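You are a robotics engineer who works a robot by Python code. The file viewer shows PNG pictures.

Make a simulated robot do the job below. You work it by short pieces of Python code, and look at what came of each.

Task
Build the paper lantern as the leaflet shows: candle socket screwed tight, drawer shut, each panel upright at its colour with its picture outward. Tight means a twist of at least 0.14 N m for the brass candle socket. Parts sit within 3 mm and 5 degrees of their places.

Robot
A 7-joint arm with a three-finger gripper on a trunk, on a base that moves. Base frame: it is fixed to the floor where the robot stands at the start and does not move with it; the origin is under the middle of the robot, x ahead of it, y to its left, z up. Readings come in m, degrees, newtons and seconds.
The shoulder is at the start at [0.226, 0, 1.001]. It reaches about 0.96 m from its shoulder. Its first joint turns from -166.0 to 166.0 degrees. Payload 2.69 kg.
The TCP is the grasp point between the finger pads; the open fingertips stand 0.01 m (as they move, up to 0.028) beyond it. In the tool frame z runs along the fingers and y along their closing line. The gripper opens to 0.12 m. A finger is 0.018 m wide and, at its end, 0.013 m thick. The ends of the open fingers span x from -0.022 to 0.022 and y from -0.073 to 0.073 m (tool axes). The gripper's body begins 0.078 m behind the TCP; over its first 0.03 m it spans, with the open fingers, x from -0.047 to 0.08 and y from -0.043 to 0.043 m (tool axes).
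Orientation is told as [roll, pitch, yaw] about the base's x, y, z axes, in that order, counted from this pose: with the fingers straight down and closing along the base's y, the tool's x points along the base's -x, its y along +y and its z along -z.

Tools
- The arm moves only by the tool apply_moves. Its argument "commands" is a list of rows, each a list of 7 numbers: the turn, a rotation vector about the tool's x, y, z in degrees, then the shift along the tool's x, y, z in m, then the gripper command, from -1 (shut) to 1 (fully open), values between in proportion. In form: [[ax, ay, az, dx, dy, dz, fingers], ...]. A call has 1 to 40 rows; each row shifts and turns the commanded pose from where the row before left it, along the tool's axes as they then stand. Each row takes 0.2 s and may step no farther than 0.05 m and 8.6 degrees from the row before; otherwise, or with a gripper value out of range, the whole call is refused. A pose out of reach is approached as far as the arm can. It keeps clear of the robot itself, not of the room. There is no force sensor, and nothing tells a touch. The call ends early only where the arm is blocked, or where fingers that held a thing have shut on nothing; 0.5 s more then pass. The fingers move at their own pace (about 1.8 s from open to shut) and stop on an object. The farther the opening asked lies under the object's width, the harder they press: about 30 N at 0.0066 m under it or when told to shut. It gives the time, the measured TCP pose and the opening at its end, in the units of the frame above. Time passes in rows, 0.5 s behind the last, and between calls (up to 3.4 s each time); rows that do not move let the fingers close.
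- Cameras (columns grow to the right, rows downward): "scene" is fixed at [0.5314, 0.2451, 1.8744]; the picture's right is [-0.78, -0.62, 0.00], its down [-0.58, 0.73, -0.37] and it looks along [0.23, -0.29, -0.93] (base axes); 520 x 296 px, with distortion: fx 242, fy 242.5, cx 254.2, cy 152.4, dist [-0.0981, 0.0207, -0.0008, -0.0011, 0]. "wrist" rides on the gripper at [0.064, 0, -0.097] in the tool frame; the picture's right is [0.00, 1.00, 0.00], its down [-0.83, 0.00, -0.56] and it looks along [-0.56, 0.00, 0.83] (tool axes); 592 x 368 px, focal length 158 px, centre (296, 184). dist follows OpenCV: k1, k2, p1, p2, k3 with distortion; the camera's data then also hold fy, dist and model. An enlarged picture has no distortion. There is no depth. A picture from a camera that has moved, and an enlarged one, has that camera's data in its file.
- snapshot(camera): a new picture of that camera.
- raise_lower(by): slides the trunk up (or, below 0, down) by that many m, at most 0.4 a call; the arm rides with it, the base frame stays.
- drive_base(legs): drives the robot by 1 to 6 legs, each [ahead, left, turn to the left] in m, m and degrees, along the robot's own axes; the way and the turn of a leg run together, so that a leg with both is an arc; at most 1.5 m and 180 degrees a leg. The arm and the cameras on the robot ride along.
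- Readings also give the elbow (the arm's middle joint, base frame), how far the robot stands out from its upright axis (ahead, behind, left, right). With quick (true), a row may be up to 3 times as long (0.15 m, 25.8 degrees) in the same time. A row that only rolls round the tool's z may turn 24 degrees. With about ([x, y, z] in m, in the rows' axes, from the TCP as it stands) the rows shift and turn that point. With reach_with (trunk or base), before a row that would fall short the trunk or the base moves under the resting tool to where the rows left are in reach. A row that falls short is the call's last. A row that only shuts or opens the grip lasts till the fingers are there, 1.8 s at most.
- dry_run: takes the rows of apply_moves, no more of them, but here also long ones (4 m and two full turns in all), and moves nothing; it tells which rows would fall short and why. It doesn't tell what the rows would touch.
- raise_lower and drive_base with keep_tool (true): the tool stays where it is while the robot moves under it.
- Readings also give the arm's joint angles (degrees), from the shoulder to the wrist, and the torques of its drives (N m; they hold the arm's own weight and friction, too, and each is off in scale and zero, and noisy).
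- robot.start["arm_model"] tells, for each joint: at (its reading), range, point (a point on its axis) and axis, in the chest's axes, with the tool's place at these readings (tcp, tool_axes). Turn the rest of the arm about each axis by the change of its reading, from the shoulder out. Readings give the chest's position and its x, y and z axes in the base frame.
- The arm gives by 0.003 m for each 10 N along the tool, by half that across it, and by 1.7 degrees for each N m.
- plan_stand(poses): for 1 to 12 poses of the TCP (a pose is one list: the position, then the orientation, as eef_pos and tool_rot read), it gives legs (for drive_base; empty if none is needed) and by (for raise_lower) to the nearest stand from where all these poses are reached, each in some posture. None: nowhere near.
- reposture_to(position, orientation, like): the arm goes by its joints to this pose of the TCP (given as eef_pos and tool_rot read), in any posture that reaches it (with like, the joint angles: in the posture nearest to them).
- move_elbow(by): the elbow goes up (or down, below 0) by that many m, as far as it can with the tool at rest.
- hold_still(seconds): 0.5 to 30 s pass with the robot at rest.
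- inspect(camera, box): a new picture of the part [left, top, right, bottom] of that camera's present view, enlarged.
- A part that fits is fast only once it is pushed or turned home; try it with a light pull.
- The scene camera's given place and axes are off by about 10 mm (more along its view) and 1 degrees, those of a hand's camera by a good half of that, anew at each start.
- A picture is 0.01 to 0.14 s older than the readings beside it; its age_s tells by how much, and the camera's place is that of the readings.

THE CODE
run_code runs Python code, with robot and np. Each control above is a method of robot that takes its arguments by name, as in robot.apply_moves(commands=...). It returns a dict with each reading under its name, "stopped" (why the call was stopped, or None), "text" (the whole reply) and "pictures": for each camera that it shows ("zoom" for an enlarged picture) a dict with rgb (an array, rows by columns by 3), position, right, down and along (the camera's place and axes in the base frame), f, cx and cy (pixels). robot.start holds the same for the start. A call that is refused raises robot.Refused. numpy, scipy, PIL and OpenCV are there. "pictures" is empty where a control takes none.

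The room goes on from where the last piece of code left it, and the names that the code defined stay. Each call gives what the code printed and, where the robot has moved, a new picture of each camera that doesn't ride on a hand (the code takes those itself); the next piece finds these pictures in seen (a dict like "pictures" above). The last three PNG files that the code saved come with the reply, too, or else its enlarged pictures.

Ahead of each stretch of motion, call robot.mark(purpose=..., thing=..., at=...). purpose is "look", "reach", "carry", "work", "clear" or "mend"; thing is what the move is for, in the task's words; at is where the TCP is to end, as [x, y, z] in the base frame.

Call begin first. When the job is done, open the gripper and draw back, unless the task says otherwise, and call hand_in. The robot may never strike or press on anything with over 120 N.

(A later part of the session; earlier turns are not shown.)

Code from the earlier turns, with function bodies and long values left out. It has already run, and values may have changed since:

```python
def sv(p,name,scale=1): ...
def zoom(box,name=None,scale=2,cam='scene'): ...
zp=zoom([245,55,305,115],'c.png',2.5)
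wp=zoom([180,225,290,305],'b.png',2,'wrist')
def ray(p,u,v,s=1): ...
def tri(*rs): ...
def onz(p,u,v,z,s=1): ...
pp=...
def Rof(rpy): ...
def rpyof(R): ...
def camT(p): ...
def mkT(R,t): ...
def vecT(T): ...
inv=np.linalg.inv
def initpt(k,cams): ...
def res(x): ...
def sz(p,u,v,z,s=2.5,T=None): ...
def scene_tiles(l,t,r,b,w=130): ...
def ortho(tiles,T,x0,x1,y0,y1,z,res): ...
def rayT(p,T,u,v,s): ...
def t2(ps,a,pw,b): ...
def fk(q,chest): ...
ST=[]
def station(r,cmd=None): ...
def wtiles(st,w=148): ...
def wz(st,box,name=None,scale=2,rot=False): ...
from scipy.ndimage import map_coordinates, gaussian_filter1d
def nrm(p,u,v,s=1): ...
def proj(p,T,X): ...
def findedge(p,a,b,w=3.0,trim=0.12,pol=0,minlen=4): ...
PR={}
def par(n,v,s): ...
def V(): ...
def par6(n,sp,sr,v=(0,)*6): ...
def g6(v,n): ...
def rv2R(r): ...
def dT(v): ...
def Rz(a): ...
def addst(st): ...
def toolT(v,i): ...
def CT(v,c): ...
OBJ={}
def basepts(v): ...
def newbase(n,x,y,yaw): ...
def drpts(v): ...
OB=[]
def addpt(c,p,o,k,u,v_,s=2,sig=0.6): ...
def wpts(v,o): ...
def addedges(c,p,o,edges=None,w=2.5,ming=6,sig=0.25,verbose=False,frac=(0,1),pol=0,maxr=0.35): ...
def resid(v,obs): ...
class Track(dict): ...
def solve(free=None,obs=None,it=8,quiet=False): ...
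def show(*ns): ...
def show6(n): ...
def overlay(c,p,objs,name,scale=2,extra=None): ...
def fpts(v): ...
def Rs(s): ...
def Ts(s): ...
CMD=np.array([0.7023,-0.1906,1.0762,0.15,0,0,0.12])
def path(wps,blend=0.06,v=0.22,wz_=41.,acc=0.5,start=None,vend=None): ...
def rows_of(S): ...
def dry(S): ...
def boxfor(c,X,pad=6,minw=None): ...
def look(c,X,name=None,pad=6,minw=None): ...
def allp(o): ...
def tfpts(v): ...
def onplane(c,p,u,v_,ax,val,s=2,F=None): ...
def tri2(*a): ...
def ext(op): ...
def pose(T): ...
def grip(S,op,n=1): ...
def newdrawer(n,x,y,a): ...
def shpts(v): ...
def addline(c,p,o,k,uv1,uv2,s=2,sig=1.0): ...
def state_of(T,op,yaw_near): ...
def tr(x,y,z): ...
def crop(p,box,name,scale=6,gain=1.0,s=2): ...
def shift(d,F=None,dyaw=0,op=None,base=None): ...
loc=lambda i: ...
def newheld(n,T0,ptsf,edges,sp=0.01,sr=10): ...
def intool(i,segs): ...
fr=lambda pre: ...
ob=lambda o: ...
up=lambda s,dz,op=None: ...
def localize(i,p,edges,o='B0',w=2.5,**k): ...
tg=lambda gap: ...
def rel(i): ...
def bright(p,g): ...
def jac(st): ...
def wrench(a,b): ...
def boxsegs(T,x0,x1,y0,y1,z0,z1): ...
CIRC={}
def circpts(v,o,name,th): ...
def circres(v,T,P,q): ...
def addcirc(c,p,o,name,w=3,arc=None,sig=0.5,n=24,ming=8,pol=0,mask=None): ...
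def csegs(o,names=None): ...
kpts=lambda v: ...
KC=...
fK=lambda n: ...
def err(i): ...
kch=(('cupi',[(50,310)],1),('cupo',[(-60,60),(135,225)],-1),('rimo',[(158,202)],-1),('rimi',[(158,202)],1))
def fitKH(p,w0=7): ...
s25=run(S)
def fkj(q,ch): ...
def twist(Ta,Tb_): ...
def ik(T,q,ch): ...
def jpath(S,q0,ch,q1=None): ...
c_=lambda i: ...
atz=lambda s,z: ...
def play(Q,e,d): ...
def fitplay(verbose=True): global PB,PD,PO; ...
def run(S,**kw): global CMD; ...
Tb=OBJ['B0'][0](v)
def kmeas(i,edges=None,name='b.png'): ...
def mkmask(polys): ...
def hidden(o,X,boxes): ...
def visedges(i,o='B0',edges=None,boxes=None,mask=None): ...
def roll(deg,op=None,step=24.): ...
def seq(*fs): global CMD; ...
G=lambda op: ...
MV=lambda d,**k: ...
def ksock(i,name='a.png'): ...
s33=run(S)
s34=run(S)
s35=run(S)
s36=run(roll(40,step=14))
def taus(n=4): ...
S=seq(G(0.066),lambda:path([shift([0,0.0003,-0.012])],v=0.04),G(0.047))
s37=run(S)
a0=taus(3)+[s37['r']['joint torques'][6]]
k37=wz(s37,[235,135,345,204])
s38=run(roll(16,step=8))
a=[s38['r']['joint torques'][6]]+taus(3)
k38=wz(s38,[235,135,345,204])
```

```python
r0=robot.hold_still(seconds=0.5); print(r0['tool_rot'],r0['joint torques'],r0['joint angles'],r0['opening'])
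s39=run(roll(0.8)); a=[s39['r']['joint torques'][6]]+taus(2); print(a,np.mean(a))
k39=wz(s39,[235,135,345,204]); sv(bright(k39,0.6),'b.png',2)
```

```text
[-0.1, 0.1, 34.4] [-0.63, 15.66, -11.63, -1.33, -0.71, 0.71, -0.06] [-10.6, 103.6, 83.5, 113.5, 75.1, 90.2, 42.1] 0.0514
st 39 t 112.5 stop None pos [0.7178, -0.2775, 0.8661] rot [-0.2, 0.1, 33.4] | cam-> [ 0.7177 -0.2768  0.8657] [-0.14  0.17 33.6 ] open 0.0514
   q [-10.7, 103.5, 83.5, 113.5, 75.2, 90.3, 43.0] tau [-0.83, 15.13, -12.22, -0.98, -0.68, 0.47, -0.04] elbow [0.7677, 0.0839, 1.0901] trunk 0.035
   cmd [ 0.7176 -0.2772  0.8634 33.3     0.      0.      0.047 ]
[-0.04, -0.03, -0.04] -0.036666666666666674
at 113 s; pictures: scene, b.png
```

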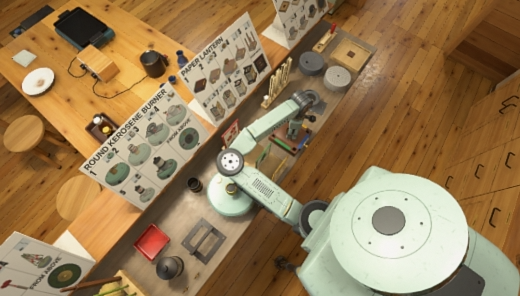

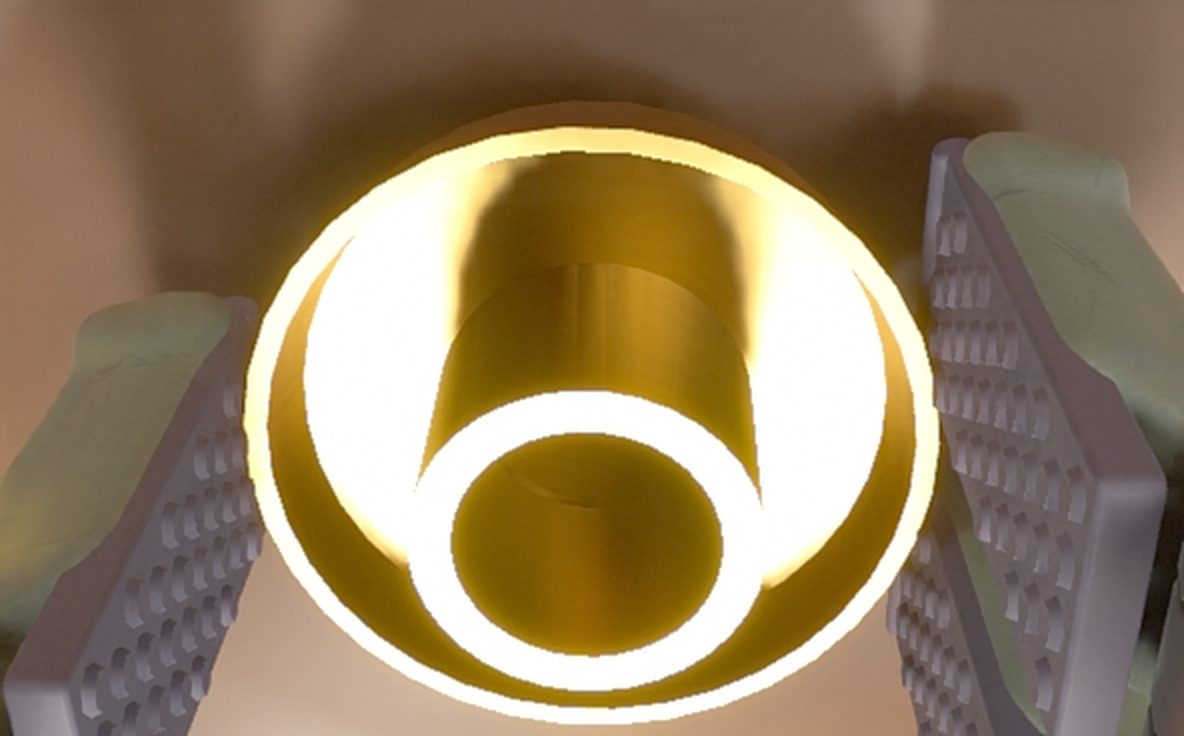

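```python
import matplotlib; 
def rimprof(i,p,arcs):
    if not any(q['c']==i and q['o']=='B0' for q in OB): pass
    n='KT'; par(n+'z',.0017,.001);par(n+'x',0,.002);par(n+'y',0,.002)
    OBJ[n]=(lambda v:OBJ['B0'][0](v)@tr(v[n+'x'],v[n+'y'],v[n+'z']),kpts,[]); CIRC[n]=KC; OB[:]=[q for q in OB if q['o']!=n]
    for w in(8,3,2):
        [addcirc(i,p,n,c,w=w,arc=a,pol=pl,n=36,ming=4) for c,a,pl in kch]; solve(fr(n),ob(n),quiet=True)
    out=[]
    for c,a,pl in arcs:
        OB[:]=[q for q in OB if q['o']!=n]
        if addcirc(i,p,n,c,w=4,arc=[a],pol=pl,n=900,ming=4)<20: continue
        q=ob(n)[0]; v=V();T=CT(v,i);To=OBJ[n][0](v);cc=wpts(v,n)['kH1']
        d=np.c_[q['m'],np.ones(len(q['m']))]@T[:3,:3].T; X=T[:3,3]+d*((cc[2]-T[2,3])/d[:,2])[:,None]-cc
        th=np.unwrap(np.arctan2(X[:,1],X[:,0])); r=np.hypot(X[:,0],X[:,1]); r=r-np.polyval(np.polyfit(th-th.mean(),r,3),th-th.mean()); out.append((th,np.clip(r,-2e-4,2e-4)))
    OB[:]=[q for q in OB if q['o']!=n]
    return np.concatenate([o[0] for o in out]),np.concatenate([o[1] for o in out])
big=[('rimo',(115,245),-1),('rimi',(115,245),1),('rimo',(-60,60),-1)]; small=[('rimo',(152,208),-1),('rimi',(152,208),1),('rimo',(-35,35),-1)]
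for i,p,a in[(33,s33['pics'][1],small),(34,s34['pics'][1],small),(35,s35['pics'][1],small),(36,s36['pics'][1],small),(37,k37,big),(38,k38,big),(39,k39,big)]:
    th,r=rimprof(i,p,a); Ns=np.arange(12,70); F=np.array([(r*np.exp(1j*N*th)).mean() for N in Ns]); k=np.abs(F).argmax()
    print(i,'best N',Ns[k],'amp %.3f'%(2000*abs(F[k])),[(N,round(np.degrees(np.angle(F[N-12]))/N,2),round(2000*abs(F[N-12]),3)) for N in(32,36,40,48)])
```

```text
Traceback (most recent call last):
  File "code68", line 2, in <module>
    import matplotlib;
    ^^^^^^^^^^^^^^^^^
ModuleNotFoundError: No module named 'matplotlib'
at 113 s; pictures: none, as the robot has not moved
```

```python
def rimprof(i,p,arcs):
    n='KT'; par(n+'z',.0017,.001);par(n+'x',0,.002);par(n+'y',0,.002)
    OBJ[n]=(lambda v:OBJ['B0'][0](v)@tr(v[n+'x'],v[n+'y'],v[n+'z']),kpts,[]); CIRC[n]=KC; OB[:]=[q for q in OB if q['o']!=n]
    for w in(8,3,2):
        [addcirc(i,p,n,c,w=w,arc=a,pol=pl,n=36,ming=4) for c,a,pl in kch]; solve(fr(n),ob(n),quiet=True)
    out=[]
    for c,a,pl in arcs:
        OB[:]=[q for q in OB if q['o']!=n]
        if addcirc(i,p,n,c,w=4,arc=[a],pol=pl,n=900,ming=4)<20: continue
        q=ob(n)[0]; v=V();T=CT(v,i);To=OBJ[n][0](v);cc=wpts(v,n)['kH1']
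        d=np.c_[q['m'],np.ones(len(q['m']))]@T[:3,:3].T; X=T[:3,3]+d*((cc[2]-T[2,3])/d[:,2])[:,None]-cc
        th=np.unwrap(np.arctan2(X[:,1],X[:,0])); r=np.hypot(X[:,0],X[:,1]); r=r-np.polyval(np.polyfit(th-th.mean(),r,3),th-th.mean()); out.append((th,np.clip(r,-2e-4,2e-4)))
    OB[:]=[q for q in OB if q['o']!=n]
    return np.concatenate([o[0] for o in out]),np.concatenate([o[1] for o in out])
big=[('rimo',(115,245),-1),('rimi',(115,245),1),('rimo',(-60,60),-1)]; small=[('rimo',(152,208),-1),('rimi',(152,208),1),('rimo',(-35,35),-1)]
def facet(i,p,a):
    th,r=rimprof(i,p,a); Ns=np.arange(12,70); F=np.array([(r*np.exp(1j*N*th)).mean() for N in Ns]); k=np.abs(F).argmax()
    print(i,'best N',Ns[k],'amp %.3f'%(2000*abs(F[k])),[(N,float(round(np.degrees(np.angle(F[N-12]))/N,2)),float(round(2000*abs(F[N-12]),3))) for N in(32,36,40,48)])
for i,p,a in[(33,s33['pics'][1],small),(34,s34['pics'][1],small),(35,s35['pics'][1],small),(36,s36['pics'][1],small),(37,k37,big),(38,k38,big),(39,k39,big)]: facet(i,p,a)
```

```text
33 best N 36 amp 0.032 [(32, -3.72, 0.02), (36, -3.5, 0.032), (40, -2.54, 0.016), (48, 1.21, 0.007)]
34 best N 36 amp 0.033 [(32, -3.55, 0.022), (36, -3.02, 0.033), (40, -2.16, 0.015), (48, 1.42, 0.006)]
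35 best N 36 amp 0.032 [(32, -2.81, 0.021), (36, -3.1, 0.032), (40, -2.51, 0.012), (48, 2.18, 0.005)]
36 best N 34 amp 0.038 [(32, 1.49, 0.028), (36, -2.62, 0.034), (40, 1.47, 0.009), (48, -3.26, 0.005)]
37 best N 36 amp 0.036 [(32, -3.62, 0.008), (36, -3.13, 0.036), (40, -2.45, 0.01), (48, 0.79, 0.003)]
38 best N 36 amp 0.036 [(32, -1.79, 0.011), (36, -2.51, 0.036), (40, -3.8, 0.011), (48, -1.74, 0.002)]
39 best N 36 amp 0.039 [(32, -1.78, 0.009), (36, -3.13, 0.039), (40, -4.38, 0.007), (48, -3.53, 0.003)]
at 113 s; pictures: none, as the robot has not moved
```

```python
par('bH',.046,.0002); 
for k in('kH0','kH1','kH2','tH','tbH','tbB'): PR[k][0]+=.0015; PR[k][1]+=.0015
PR['zt'][0]-=.0015
OB[:]=[q for q in OB if q['o'][0]!='D' and q['o']!='KH']
solve(); show6('X');show6('S');show('B0x','B0y','B0a','zt','bH','hw','kci','kH1','kH2','tH','tbH','tbB')
v=V(); Tb=OBJ['B0'][0](v); bx,by,bz=Tb[:3,3]
c25=dict(s25['w'])
print('wick',tri2(('S',zp,(543,508),2.5),(0,wp,(835,306),2),(25,c25,(1144,263),2)))
print('top',tri2(('S',zp,(540,525),2.5),(0,wp,(841,274),2),(25,c25,(1100,253),2)))
print('rack corner top',tri2(('S',zp,(541,657),2.5),(0,wp,(914,101),2),(25,c25,(917,210),2)))
for k,(a,b) in pp.items(): print(k,tri2(('S',zp,a,2.5),(0,wp,b,2)))
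print('dia',onplane(0,wp,810,274,2,0.868),onplane(0,wp,873,274,2,0.868))
```

```text
rms 0.80 n 1491 last step 0.0257
X [ 4.1  -5.75  3.84] [ 0.27  0.41 -0.12] sd [0.12 0.4  0.62] [0.02 0.03 0.03]
S [-0.59 -5.64 -8.56] [ 0.06  0.05 -0.91] sd [2.4  2.08 0.85] [0.1  0.12 0.03]
B0x=0.7180(0.0001)  B0y=-0.2776(0.0001)  B0a=1.8611(0.0320)  zt=0.7789(0.0008)  bH=0.0460(0.0002)  hw=0.0090(0.0000)  kci=0.0094(0.0000)  kH1=0.0220(0.0004)  kH2=0.0341(0.0004)  tH=0.0078(0.0004)  tbH=0.0533(0.0005)  tbB=0.0404(0.0008)
wick (array([ 0.925 , -0.3439,  0.8733]), array([0.0002, 0.0002, 0.0003]))
top (array([ 0.9259, -0.344 ,  0.8604]), array([0.0002, 0.0003, 0.0002]))
rack corner top (array([ 0.906 , -0.3244,  0.8004]), array([0.0007, 0.0004, 0.001 ]))
tip1 (array([ 0.9273, -0.39  ,  0.9873]), array([0.0005, 0.0005]))
tip2 (array([ 0.929 , -0.4364,  0.9865]), array([0.0003, 0.0003]))
tip3 (array([ 0.9309, -0.4833,  0.9858]), array([0.0003, 0.0003]))
tip4 (array([ 0.9323, -0.5292,  0.9857]), array([0.0003, 0.0003]))
wick (array([ 0.9251, -0.344 ,  0.8729]), array([0.0001, 0.0001]))
rackc_top (array([ 0.9061, -0.3245,  0.801 ]), array([0.0002, 0.0002]))
rackc_bot (array([ 0.9053, -0.3252,  0.7811]), array([0.0004, 0.0004]))
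dia [ 0.9139 -0.3524  0.868 ] [ 0.9138 -0.3304  0.868 ]
at 113 s; pictures: none, as the robot has not moved
```

```python
def leanstate(p,yaw,lean,op): 
    t=Rz(yaw)@[0,-lean,0]; return np.r_[p,yaw,t[:2],op]
gC=leanstate([0,0,0],1.9,40,0.034); zd_=Rs(gC)[:,2]; gC[:3]=np.array([0.9257,-0.344,0.8435])-0.014*zd_
hov=shift(-0.045*zd_,base=gC)
S=seq(G(0.064),lambda:path([shift([0.002,0,0.045],dyaw=-5),np.r_[0.81,-0.335,0.925,8,hov[4]*.75,hov[5]*.75,0.04],hov],v=[0.12,0.2,0.14],blend=[0.015,0.04,0]))
dry(S)
robot.mark(purpose='reach',thing='candle',at=[float(x) for x in gC[:3]])
s40=run(S); sv(s40['w'],'a.png',2)
c40=look(40,np.array([[0.9257,-0.344,0.795],[0.9257,-0.344,0.878]]),'b.png')
zs=look('S',np.array([[bx,by,0.84]]),'c.png')
```

```text
12 rows: every row is in reach
st 40 t 116.7 stop None pos [0.8885, -0.3464, 0.8913] rot [0.3, -39.9, 1.7] | cam-> [ 0.8888 -0.3467  0.8915] [  0.11 -39.94   2.04] open 0.0345
   q [1.6, 109.2, 96.0, 99.9, 110.9, 90.2, 76.3] tau [-0.79, 18.36, -11.52, -2.47, 0.99, 0.31, -0.21] elbow [0.7619, 0.009, 1.1147] trunk 0.035
   cmd [  0.8878  -0.3453   0.8887   1.9      1.3262 -39.978    0.034 ]
at 117 s; pictures: scene, a.png, b.png, c.png
```

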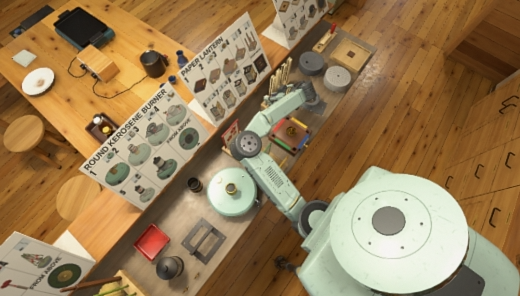

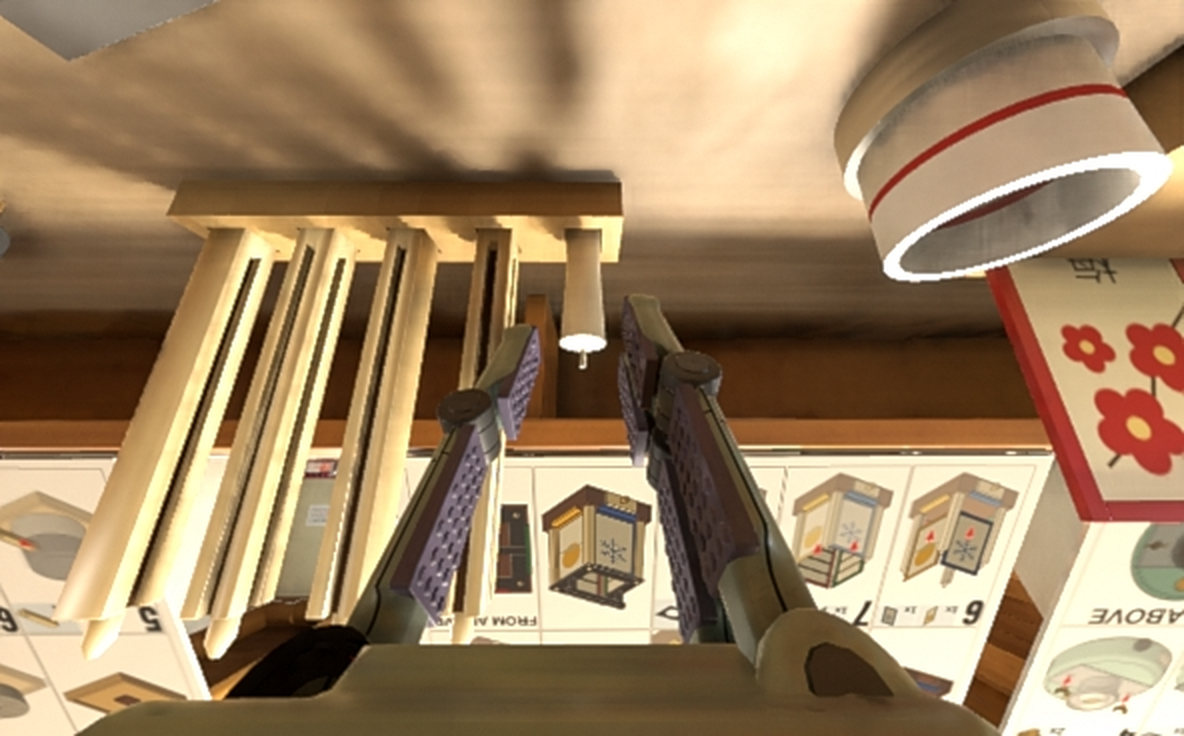

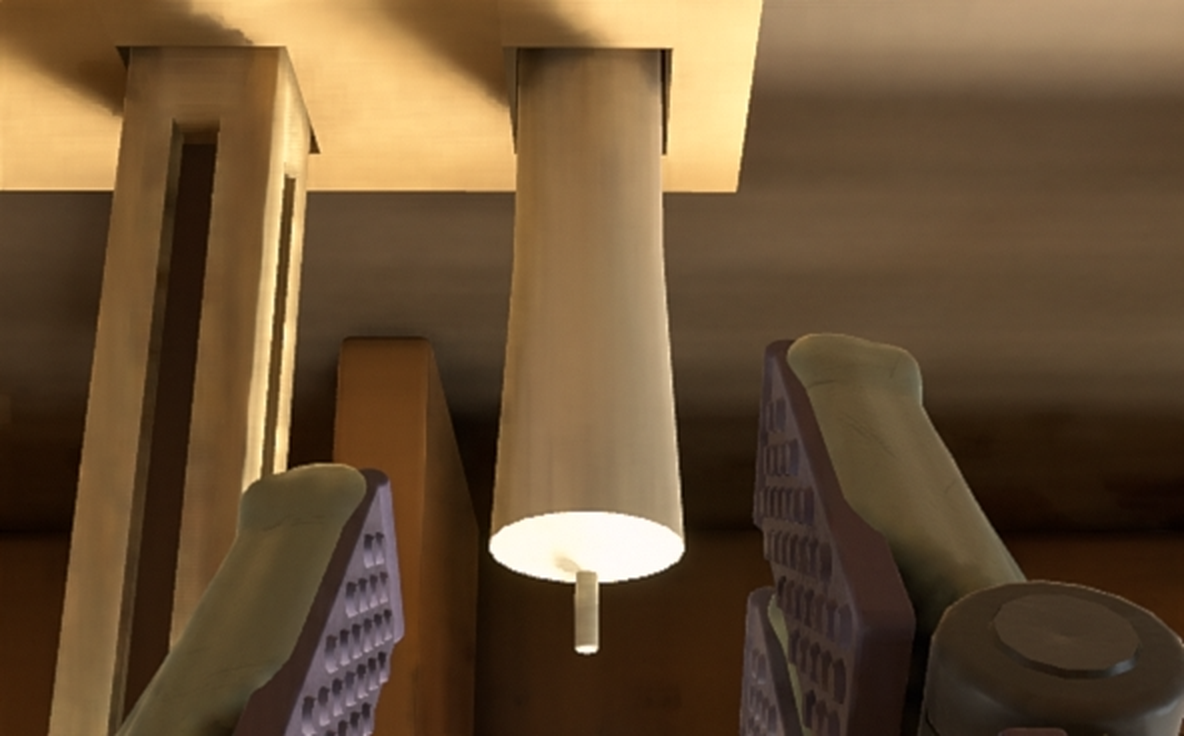

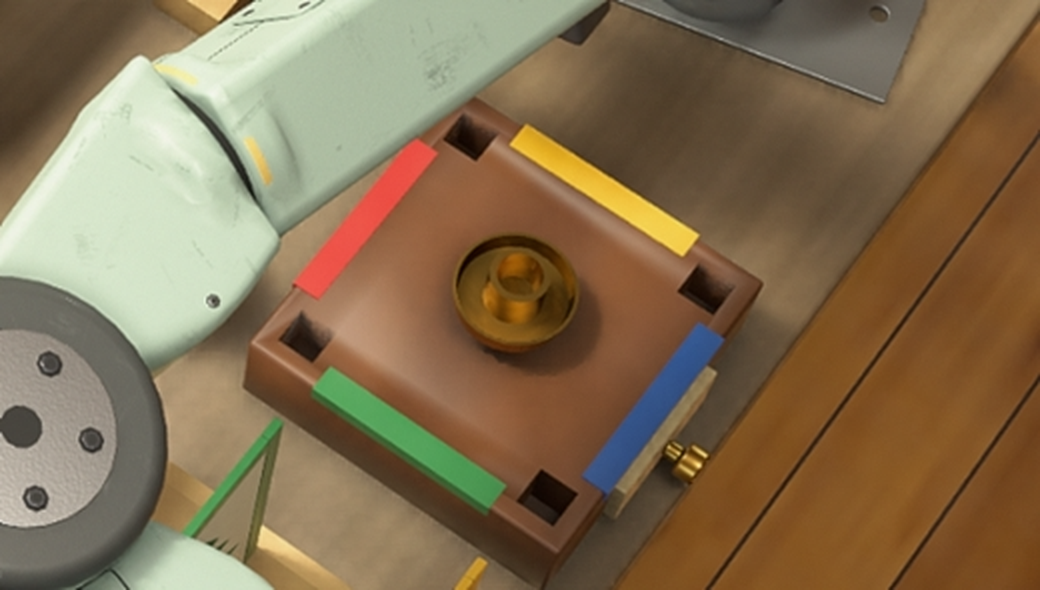

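```python
for n,val,s in [('cR',.0104,.001),('cr',.0088,.001),('cr2',.0088,.0005),('cK',.045,.006),('cL',.078,.004),('cW',.013,.002)]: par(n,val,s)
cpts=lambda v:{'top':np.zeros(3),'bot':np.array([0,0,-v['cL']]),'wick':np.array([0,0,v['cW']])}
CC={'top':('top','cR'),'bot':('bot','cr2')}
crad=lambda v,h:np.interp(-h,[0,v['cK'],v['cL']],[v['cR'],v['cr'],v['cr2']])
def silres(v,T,P,q):
    To=OBJ[q['o']][0](v); o=(T[:3,3]-To[:3,3])@To[:3,:3]; d=np.c_[q['m'],np.ones(len(q['m']))]@T[:3,:3].T@To[:3,:3]
    t=-(d[:,:2]@o[:2])/(d[:,:2]**2).sum(1); X=o+d*t[:,None]
    return (np.hypot(X[:,0],X[:,1])-crad(v,X[:,2]))/t
def edgeat(im,uv,nn,w,ming,pol=0):
    t=np.array([-nn[1],nn[0]]); ds=np.arange(-w-2,w+2.01,0.25); H,W=im.shape[:2]
    if not(w+3<uv[0]<W-w-4 and 4<uv[1]<H-5): return None
    Q=uv+ds[None,:,None]*nn+np.arange(-2,2.1)[:,None,None]*t
    pr=np.stack([map_coordinates(im[...,ch],[Q[...,1],Q[...,0]],order=1) for ch in range(3)],-1).mean(0)
    g=gaussian_filter1d(pr,2.5,axis=0,order=1)*4; G_=np.linalg.norm(g,axis=1) if pol==0 else np.maximum(pol*g.sum(1)/1.732,0)
    G_[np.abs(ds)>w]=0; j=G_.argmax()
    if G_[j]<ming or abs(ds[j])>=w: return None
    den=G_[j-1]-2*G_[j]+G_[j+1]; e=0.5*(G_[j-1]-G_[j+1])/den if den<0 else 0
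    return uv+(ds[j]+.25*e)*nn
def addsil(c,p,o,hs,w=3,ming=5,sig=0.4):
    v=V();T=CT(v,c);To=OBJ[o][0](v); im=np.asarray(p['rgb']).astype(float); ms=[]
    for h in hs:
        C=To[:3,3]+To[:3,2]*h; u=np.cross(To[:3,2],C-T[:3,3]);u/=np.linalg.norm(u)
        for s in(-1,1):
            uv,_=proj(p,T,[C,C+s*u*crad(v,h)]); nn=uv[1]-uv[0];nn/=np.linalg.norm(nn); e=edgeat(im,uv[1],nn,w,ming)
            if e is not None: ms.append(nrm(p,*e))
    OB[:]=[q for q in OB if not(q['p']==id(p) and q['o']==o and q.get('cn')=='sil')]
    if ms: OB.append(dict(c=c,o=o,k=('top',),cn='sil',m=np.array(ms),sg=sig/p['f'],p=id(p),fn=silres))
    return len(ms)
def silsegs(c,o):
    v=V();T=CT(v,c);To=OBJ[o][0](v); out=[]
    for s in(-1,1):
        X=[]
        for h in np.linspace(0,-v['cL'],27):
            C=To[:3,3]+To[:3,2]*h; u=np.cross(To[:3,2],C-T[:3,3]);u/=np.linalg.norm(u); X.append(C+s*u*crad(v,h))
        out+=list(zip(X[:-1:2],X[1::2]))
    return out
newheld('C',tr(0.9257,-0.344,0.8605),cpts,[],0.003,[0.5,0.5,1e-3]); CIRC['C']=CC
for c,p,uv,s in[('S',zp,(543,508),2.5),(0,wp,(835,306),2),(25,c25,(1144,263),2),(40,c40,(587,650),2)]: addpt(c,p,'C','wick',*uv,s,0.8)
for c,p,uv,s in[('S',zp,(540,525),2.5),(0,wp,(841,274),2),(25,c25,(1100,253),2),(40,c40,(587,546),2)]: addpt(c,p,'C','top',*uv,s,0.8)
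fC=lambda n:n[0]=='c' or n.startswith(('C_','s40_'))
solve(fC,ob('C'))
for w in(4,2): print(addcirc(40,c40,'C','top',w=w,arc=[(-150,150)],pol=-1),addsil(40,c40,'C',np.linspace(-0.003,-0.054,18),w=w)); solve(fC,ob('C'))
show('cR','cr','cr2','cK','cW'); show6('C_'); show6('s40_'); print(err(40))
overlay(40,c40,[],'a.png',extra=csegs('C')+silsegs(40,'C'))
v=V(); top=wpts(v,'C')['top']; print(top)
gC[:3]=top+[0,0,-0.0285]-0.0195*zd_
e=gC-err(40)*[1,1,1,0,.6,0,0]
print(e,CMD)
r40=wz(s40,[70,80,330,242],'b.png')
```

```text
rms 0.45 n 16 last step 3.35e-05
21 36
rms 0.68 n 73 last step 0.08
21 36
rms 0.59 n 73 last step 0.00121
cR=0.0110(0.0001)  cr=0.0090(0.0001)  cr2=0.0088(0.0002)  cK=0.0375(0.0014)  cW=0.0120(0.0002)
C_ [-0.3  -0.05  0.83] [-0.02 -0.09  0.  ] sd [0.52 0.28 0.42] [0.11 0.24 0.  ]
s40_ [0.59 0.42 0.35] [-0.02  0.04 -0.  ] sd [0.3  0.28 0.37] [0.1 0.1 0.1]
[ 0.0006 -0.0009  0.0021  0.0034  0.2151  0.1319  0.    ]
[ 0.9254 -0.344   0.8613]
[  0.9123  -0.3436   0.8457   1.9      1.1971 -39.978    0.034 ] [  0.8878  -0.3453   0.8887   1.9      1.3262 -39.978    0.034 ]
at 117 s; pictures: a.png, b.png
```

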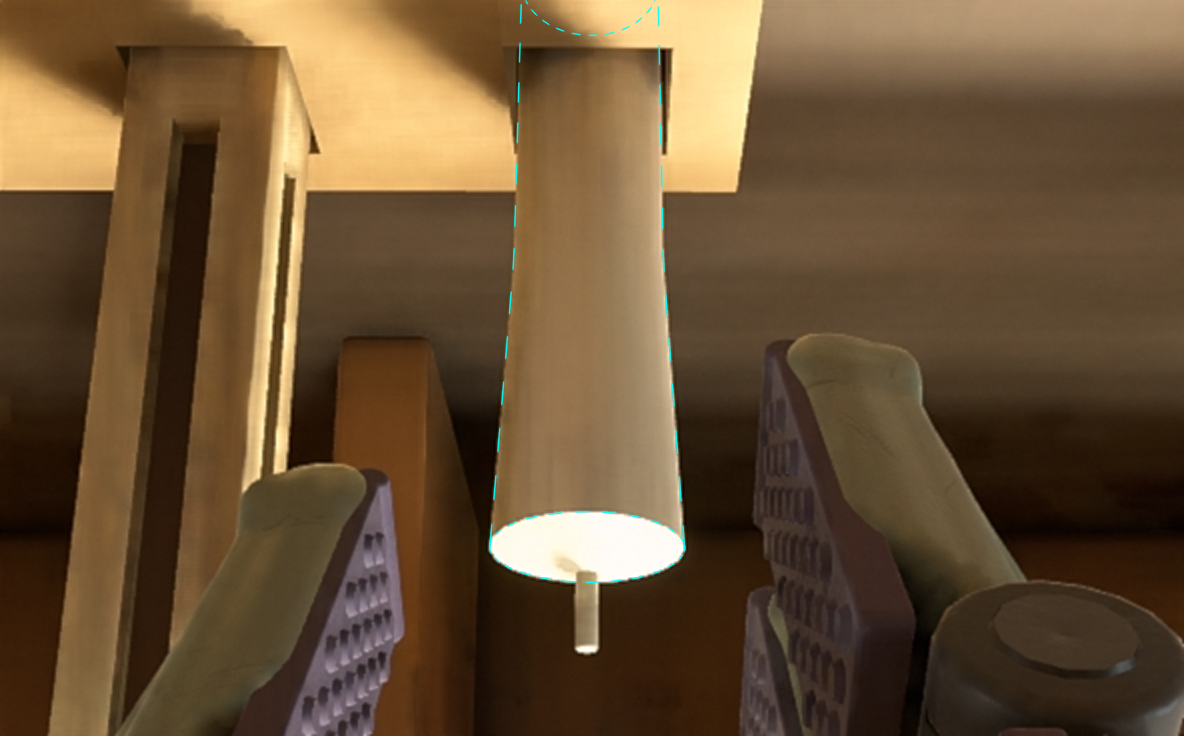

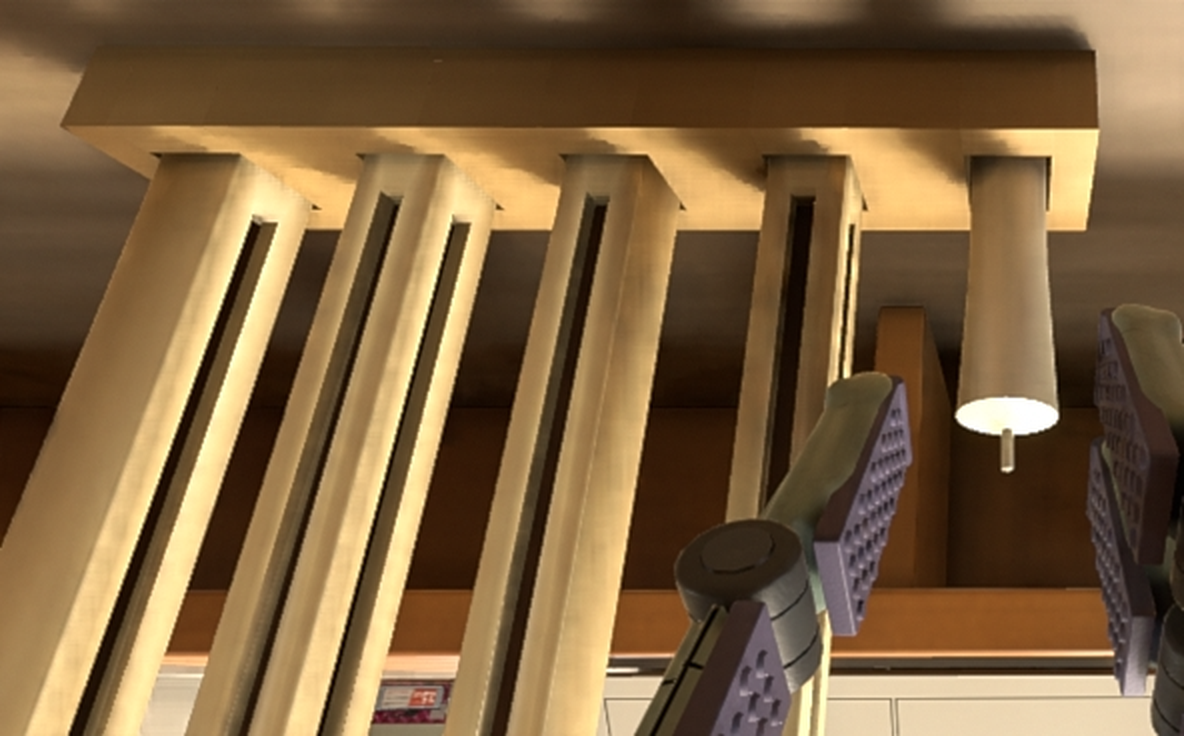

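```python
def about(s,c,rv):
    R=rv2R(np.radians(rv)); return state_of(mkT(R,c-R@c)@Ts(s),s[6],s[3])
e=about(e,top+[0,0,-0.0285],Rz(1.9)@[-2.,0,0]); e[6]=0.033; print(e)
S=path([shift(-0.02*zd_,base=e),e],v=[0.08,0.05],blend=0.01)
s41=run(S); sv(s41['w'],'a.png',2)
c41=look(41,np.array([top+[0,0,-0.075],top+[0,0,0.014]])); overlay(41,c41,[],'b.png',extra=csegs('C')+silsegs(41,'C'))
```

```text
[  0.9123  -0.3431   0.8457   2.6279  -0.4657 -40.0412   0.033 ]
st 41 t 118.1 stop None pos [0.9108, -0.3433, 0.8465] rot [-2.6, -40.0, 3.4] | cam-> [ 0.9114 -0.3423  0.8468] [ -2.7  -39.97   3.9 ] open 0.0345
   q [0.3, 105.5, 99.7, 99.3, 115.9, 85.0, 74.7] tau [-1.05, 19.71, -11.52, -2.37, 0.98, 0.28, -0.1] elbow [0.7677, 0.0129, 1.091] trunk 0.035
   cmd [  0.9123  -0.3431   0.8457   2.6279  -0.4657 -40.0412   0.033 ]
at 118 s; pictures: scene, a.png, b.png
```

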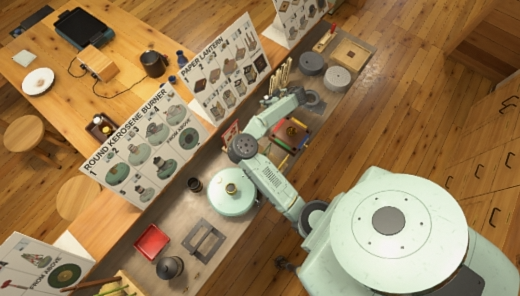

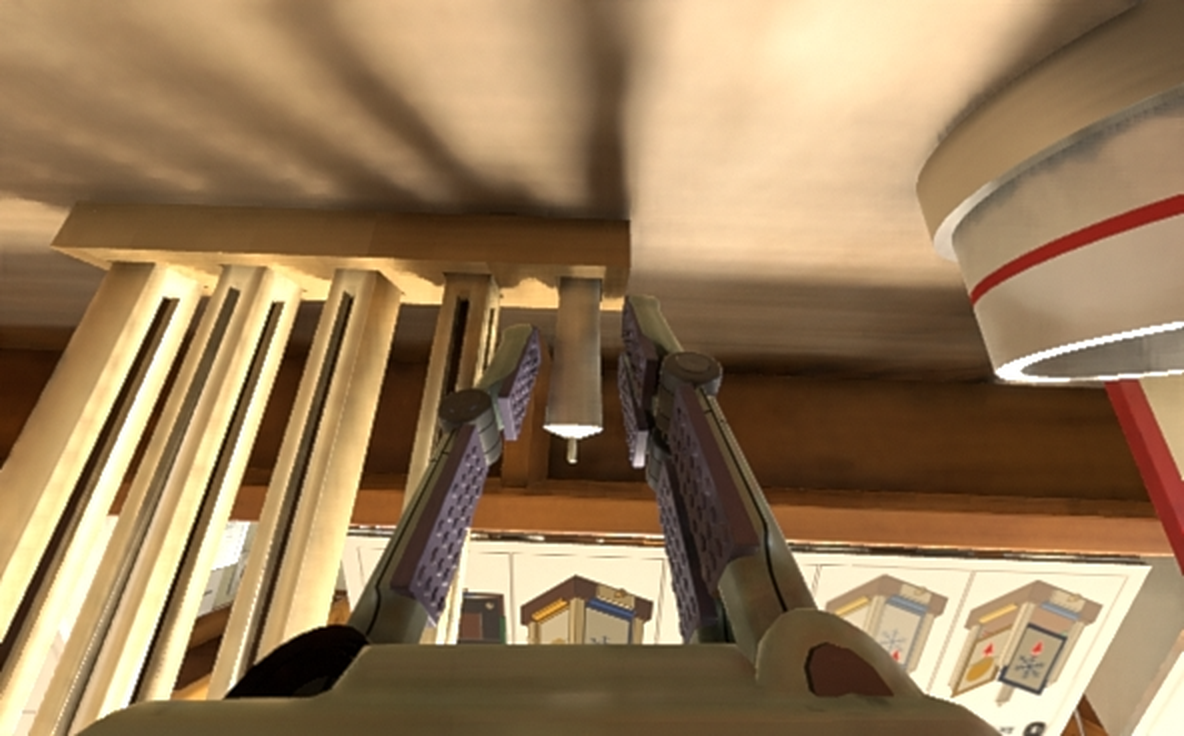

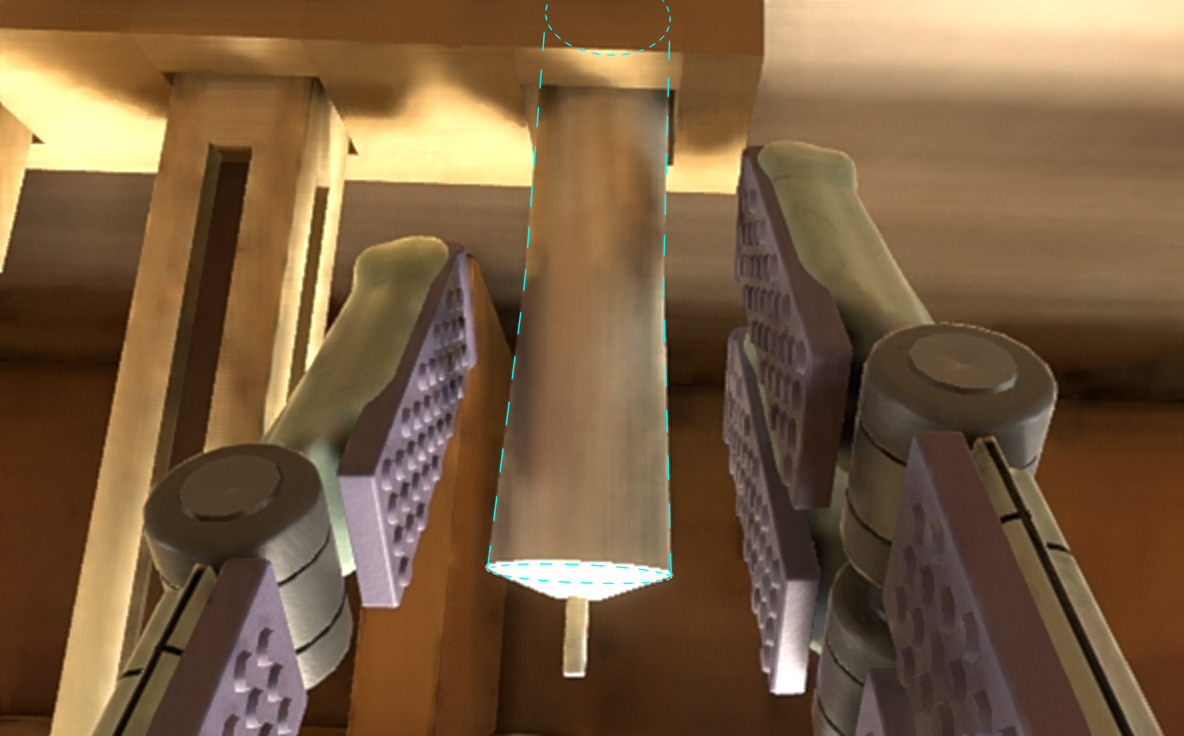

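```python
addpt(41,c41,'C','wick',574,676,2,0.8)
fC=lambda n:n[0]=='c' or n.startswith(('C_','s40_','s41_'))
for w in(3,2): print(addcirc(41,c41,'C','top',w=w,arc=[(-60,60)],pol=-1),addsil(41,c41,'C',np.linspace(-0.003,-0.054,18),w=w)); solve(fC,ob('C'))
show('cR','cr','cr2','cK','cW'); v=V(); CHd=inv(toolT(v,41))@OBJ['C'][0](v); c=(CHd@[0,0,-0.02,1])[:3]; print('top in tool',CHd[:3,3],'mid',c)
dy=toolT(v,41)[:3,1]*c[1]
S=seq(MV(dy,op=0.028),G(0.014))
s42=run(S)
newheld('CH',tr(0,-c[1],0)@CHd,cpts,[],0.002,[2,2,1e-3]); CIRC['CH']=CC
c42=wz(s42,[205,118,385,238]); overlay('T',c42,[],'b.png',extra=csegs('CH')+silsegs('T','CH')); print(wrench(s42,s41))
```

```text
9 36
rms 0.58 n 120 last step 0.00185
9 36
rms 0.57 n 120 last step 0.00118
cR=0.0111(0.0000)  cr=0.0091(0.0001)  cr2=0.0087(0.0001)  cK=0.0374(0.0012)  cW=0.0121(0.0001)
top in tool [-0.02   -0.0022 -0.0017] mid [-0.0072 -0.0015  0.0136]
st 42 t 119.4 stop None pos [0.912, -0.3448, 0.8469] rot [-2.6, -40.0, 3.4] | cam-> [ 0.9119 -0.3444  0.8472] [ -2.83 -40.01   3.85] open 0.0197
   q [0.6, 105.5, 99.7, 99.0, 115.8, 85.1, 74.7] tau [-0.62, 19.54, -11.39, -2.64, 0.96, 0.4, -0.08] elbow [0.7679, 0.0106, 1.0905] trunk 0.035
   cmd [  0.9123  -0.3447   0.8457   2.6279  -0.4657 -40.0412   0.014 ]
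[ 0.6085 -2.1689 -0.3039  0.4961  0.0595  0.3902]
at 119 s; pictures: scene, b.png
```

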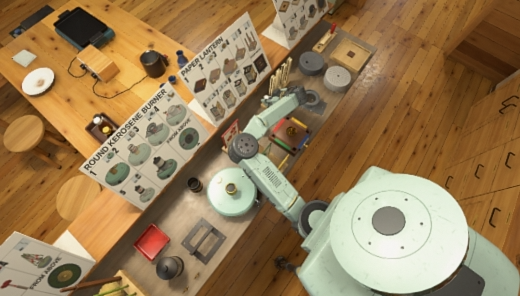

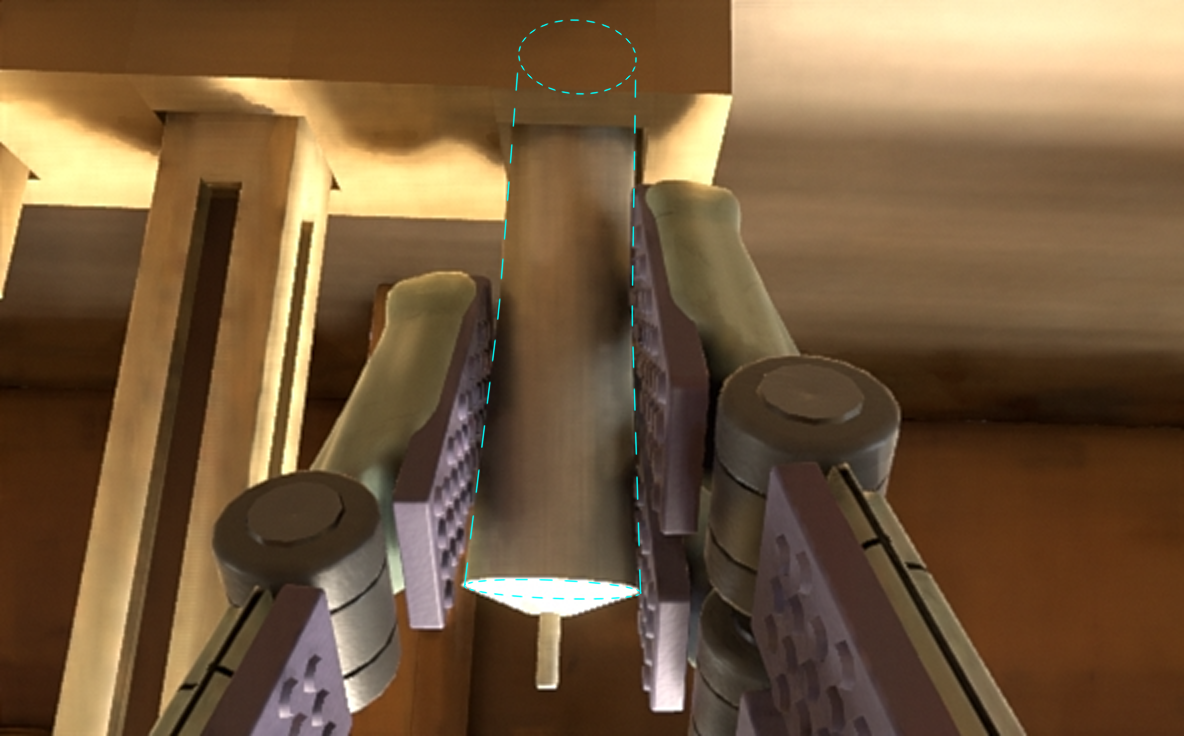

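```python
def fitCH(p,hs,bot=False,w0=4):
    OB[:]=[q for q in OB if q['o']!='CH']
    for w in(w0,2):
        n=[addcirc('T',p,'CH','top',w=w,arc=[(-60,60)],pol=-1,n=36),addsil('T',p,'CH',hs,w=w,ming=3)]
        if bot: n.append(addcirc('T',p,'CH','bot',w=w+1,arc=[(-70,70)],n=36,ming=3))
        solve(lambda n:n.startswith('CH_') or (bot and n in('cL','cr2')),ob('CH'),quiet=w>2)
    T=OBJ['CH'][0](V()); print(n,'top',T[:3,3],'axis',T[:3,2],'bot',wpts(V(),'CH')['bot']); return T
CH1=fitCH(c42,np.r_[np.linspace(-0.001,-0.008,4),np.linspace(-0.04,-0.054,6)])
v=V(); tgtC=lambda h,H:state_of(Tb@tr(0,0,h+V()['cL'])@inv(H),0.014,0)
e=tgtC(0.034+0.02,CH1); e[2]-=0.0015; print(e)
S=path([shift([0,0,0.028]),shift([-0.01,0.002,0.07]),shift([0.05,-0.015,0.02],base=e),up(e,0.012),e],v=[0.05,0.15,0.2,0.15,0.05],blend=[0.004,0.025,0.03,0.01,0])
dry(S)
robot.mark(purpose='carry',thing='candle',at=[float(x) for x in tgtC(0.014,CH1)[:3]])
s43=run(S); sv(s43['w'],'a.png',2)
c43=wz(s43,[190,100,400,238]); overlay('T',c43,[],'b.png',extra=csegs('CH')+silsegs('T','CH'))
zs=look('S',np.array([[bx,by,0.88]]),'c.png')
```

```text
rms 0.55 n 29 last step 4.32e-05
[13, 16] top [-0.0209 -0.001  -0.0006] axis [-0.6316 -0.0321 -0.7747] bot [0.0283 0.0015 0.0598]
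[  0.7022  -0.2782   0.9416   4.402    1.0236 -39.2117   0.014 ]
12 rows: every row is in reach
st 43 t 122.2 stop None pos [0.7016, -0.277, 0.9427] rot [-2.3, -39.4, 5.0] | cam-> [ 0.7008 -0.2774  0.9434] [ -2.5  -39.44   5.28] open 0.0197
   q [-2.0, 117.7, 80.9, 128.3, 94.1, 103.9, 51.0] tau [-1.27, 12.31, -10.07, -3.52, 0.79, 0.67, -0.11] elbow [0.7376, 0.0268, 1.1763] trunk 0.035
   cmd [  0.7022  -0.2782   0.9416   4.402    1.0236 -39.2117   0.014 ]
at 122 s; pictures: scene, a.png, b.png, c.png
```

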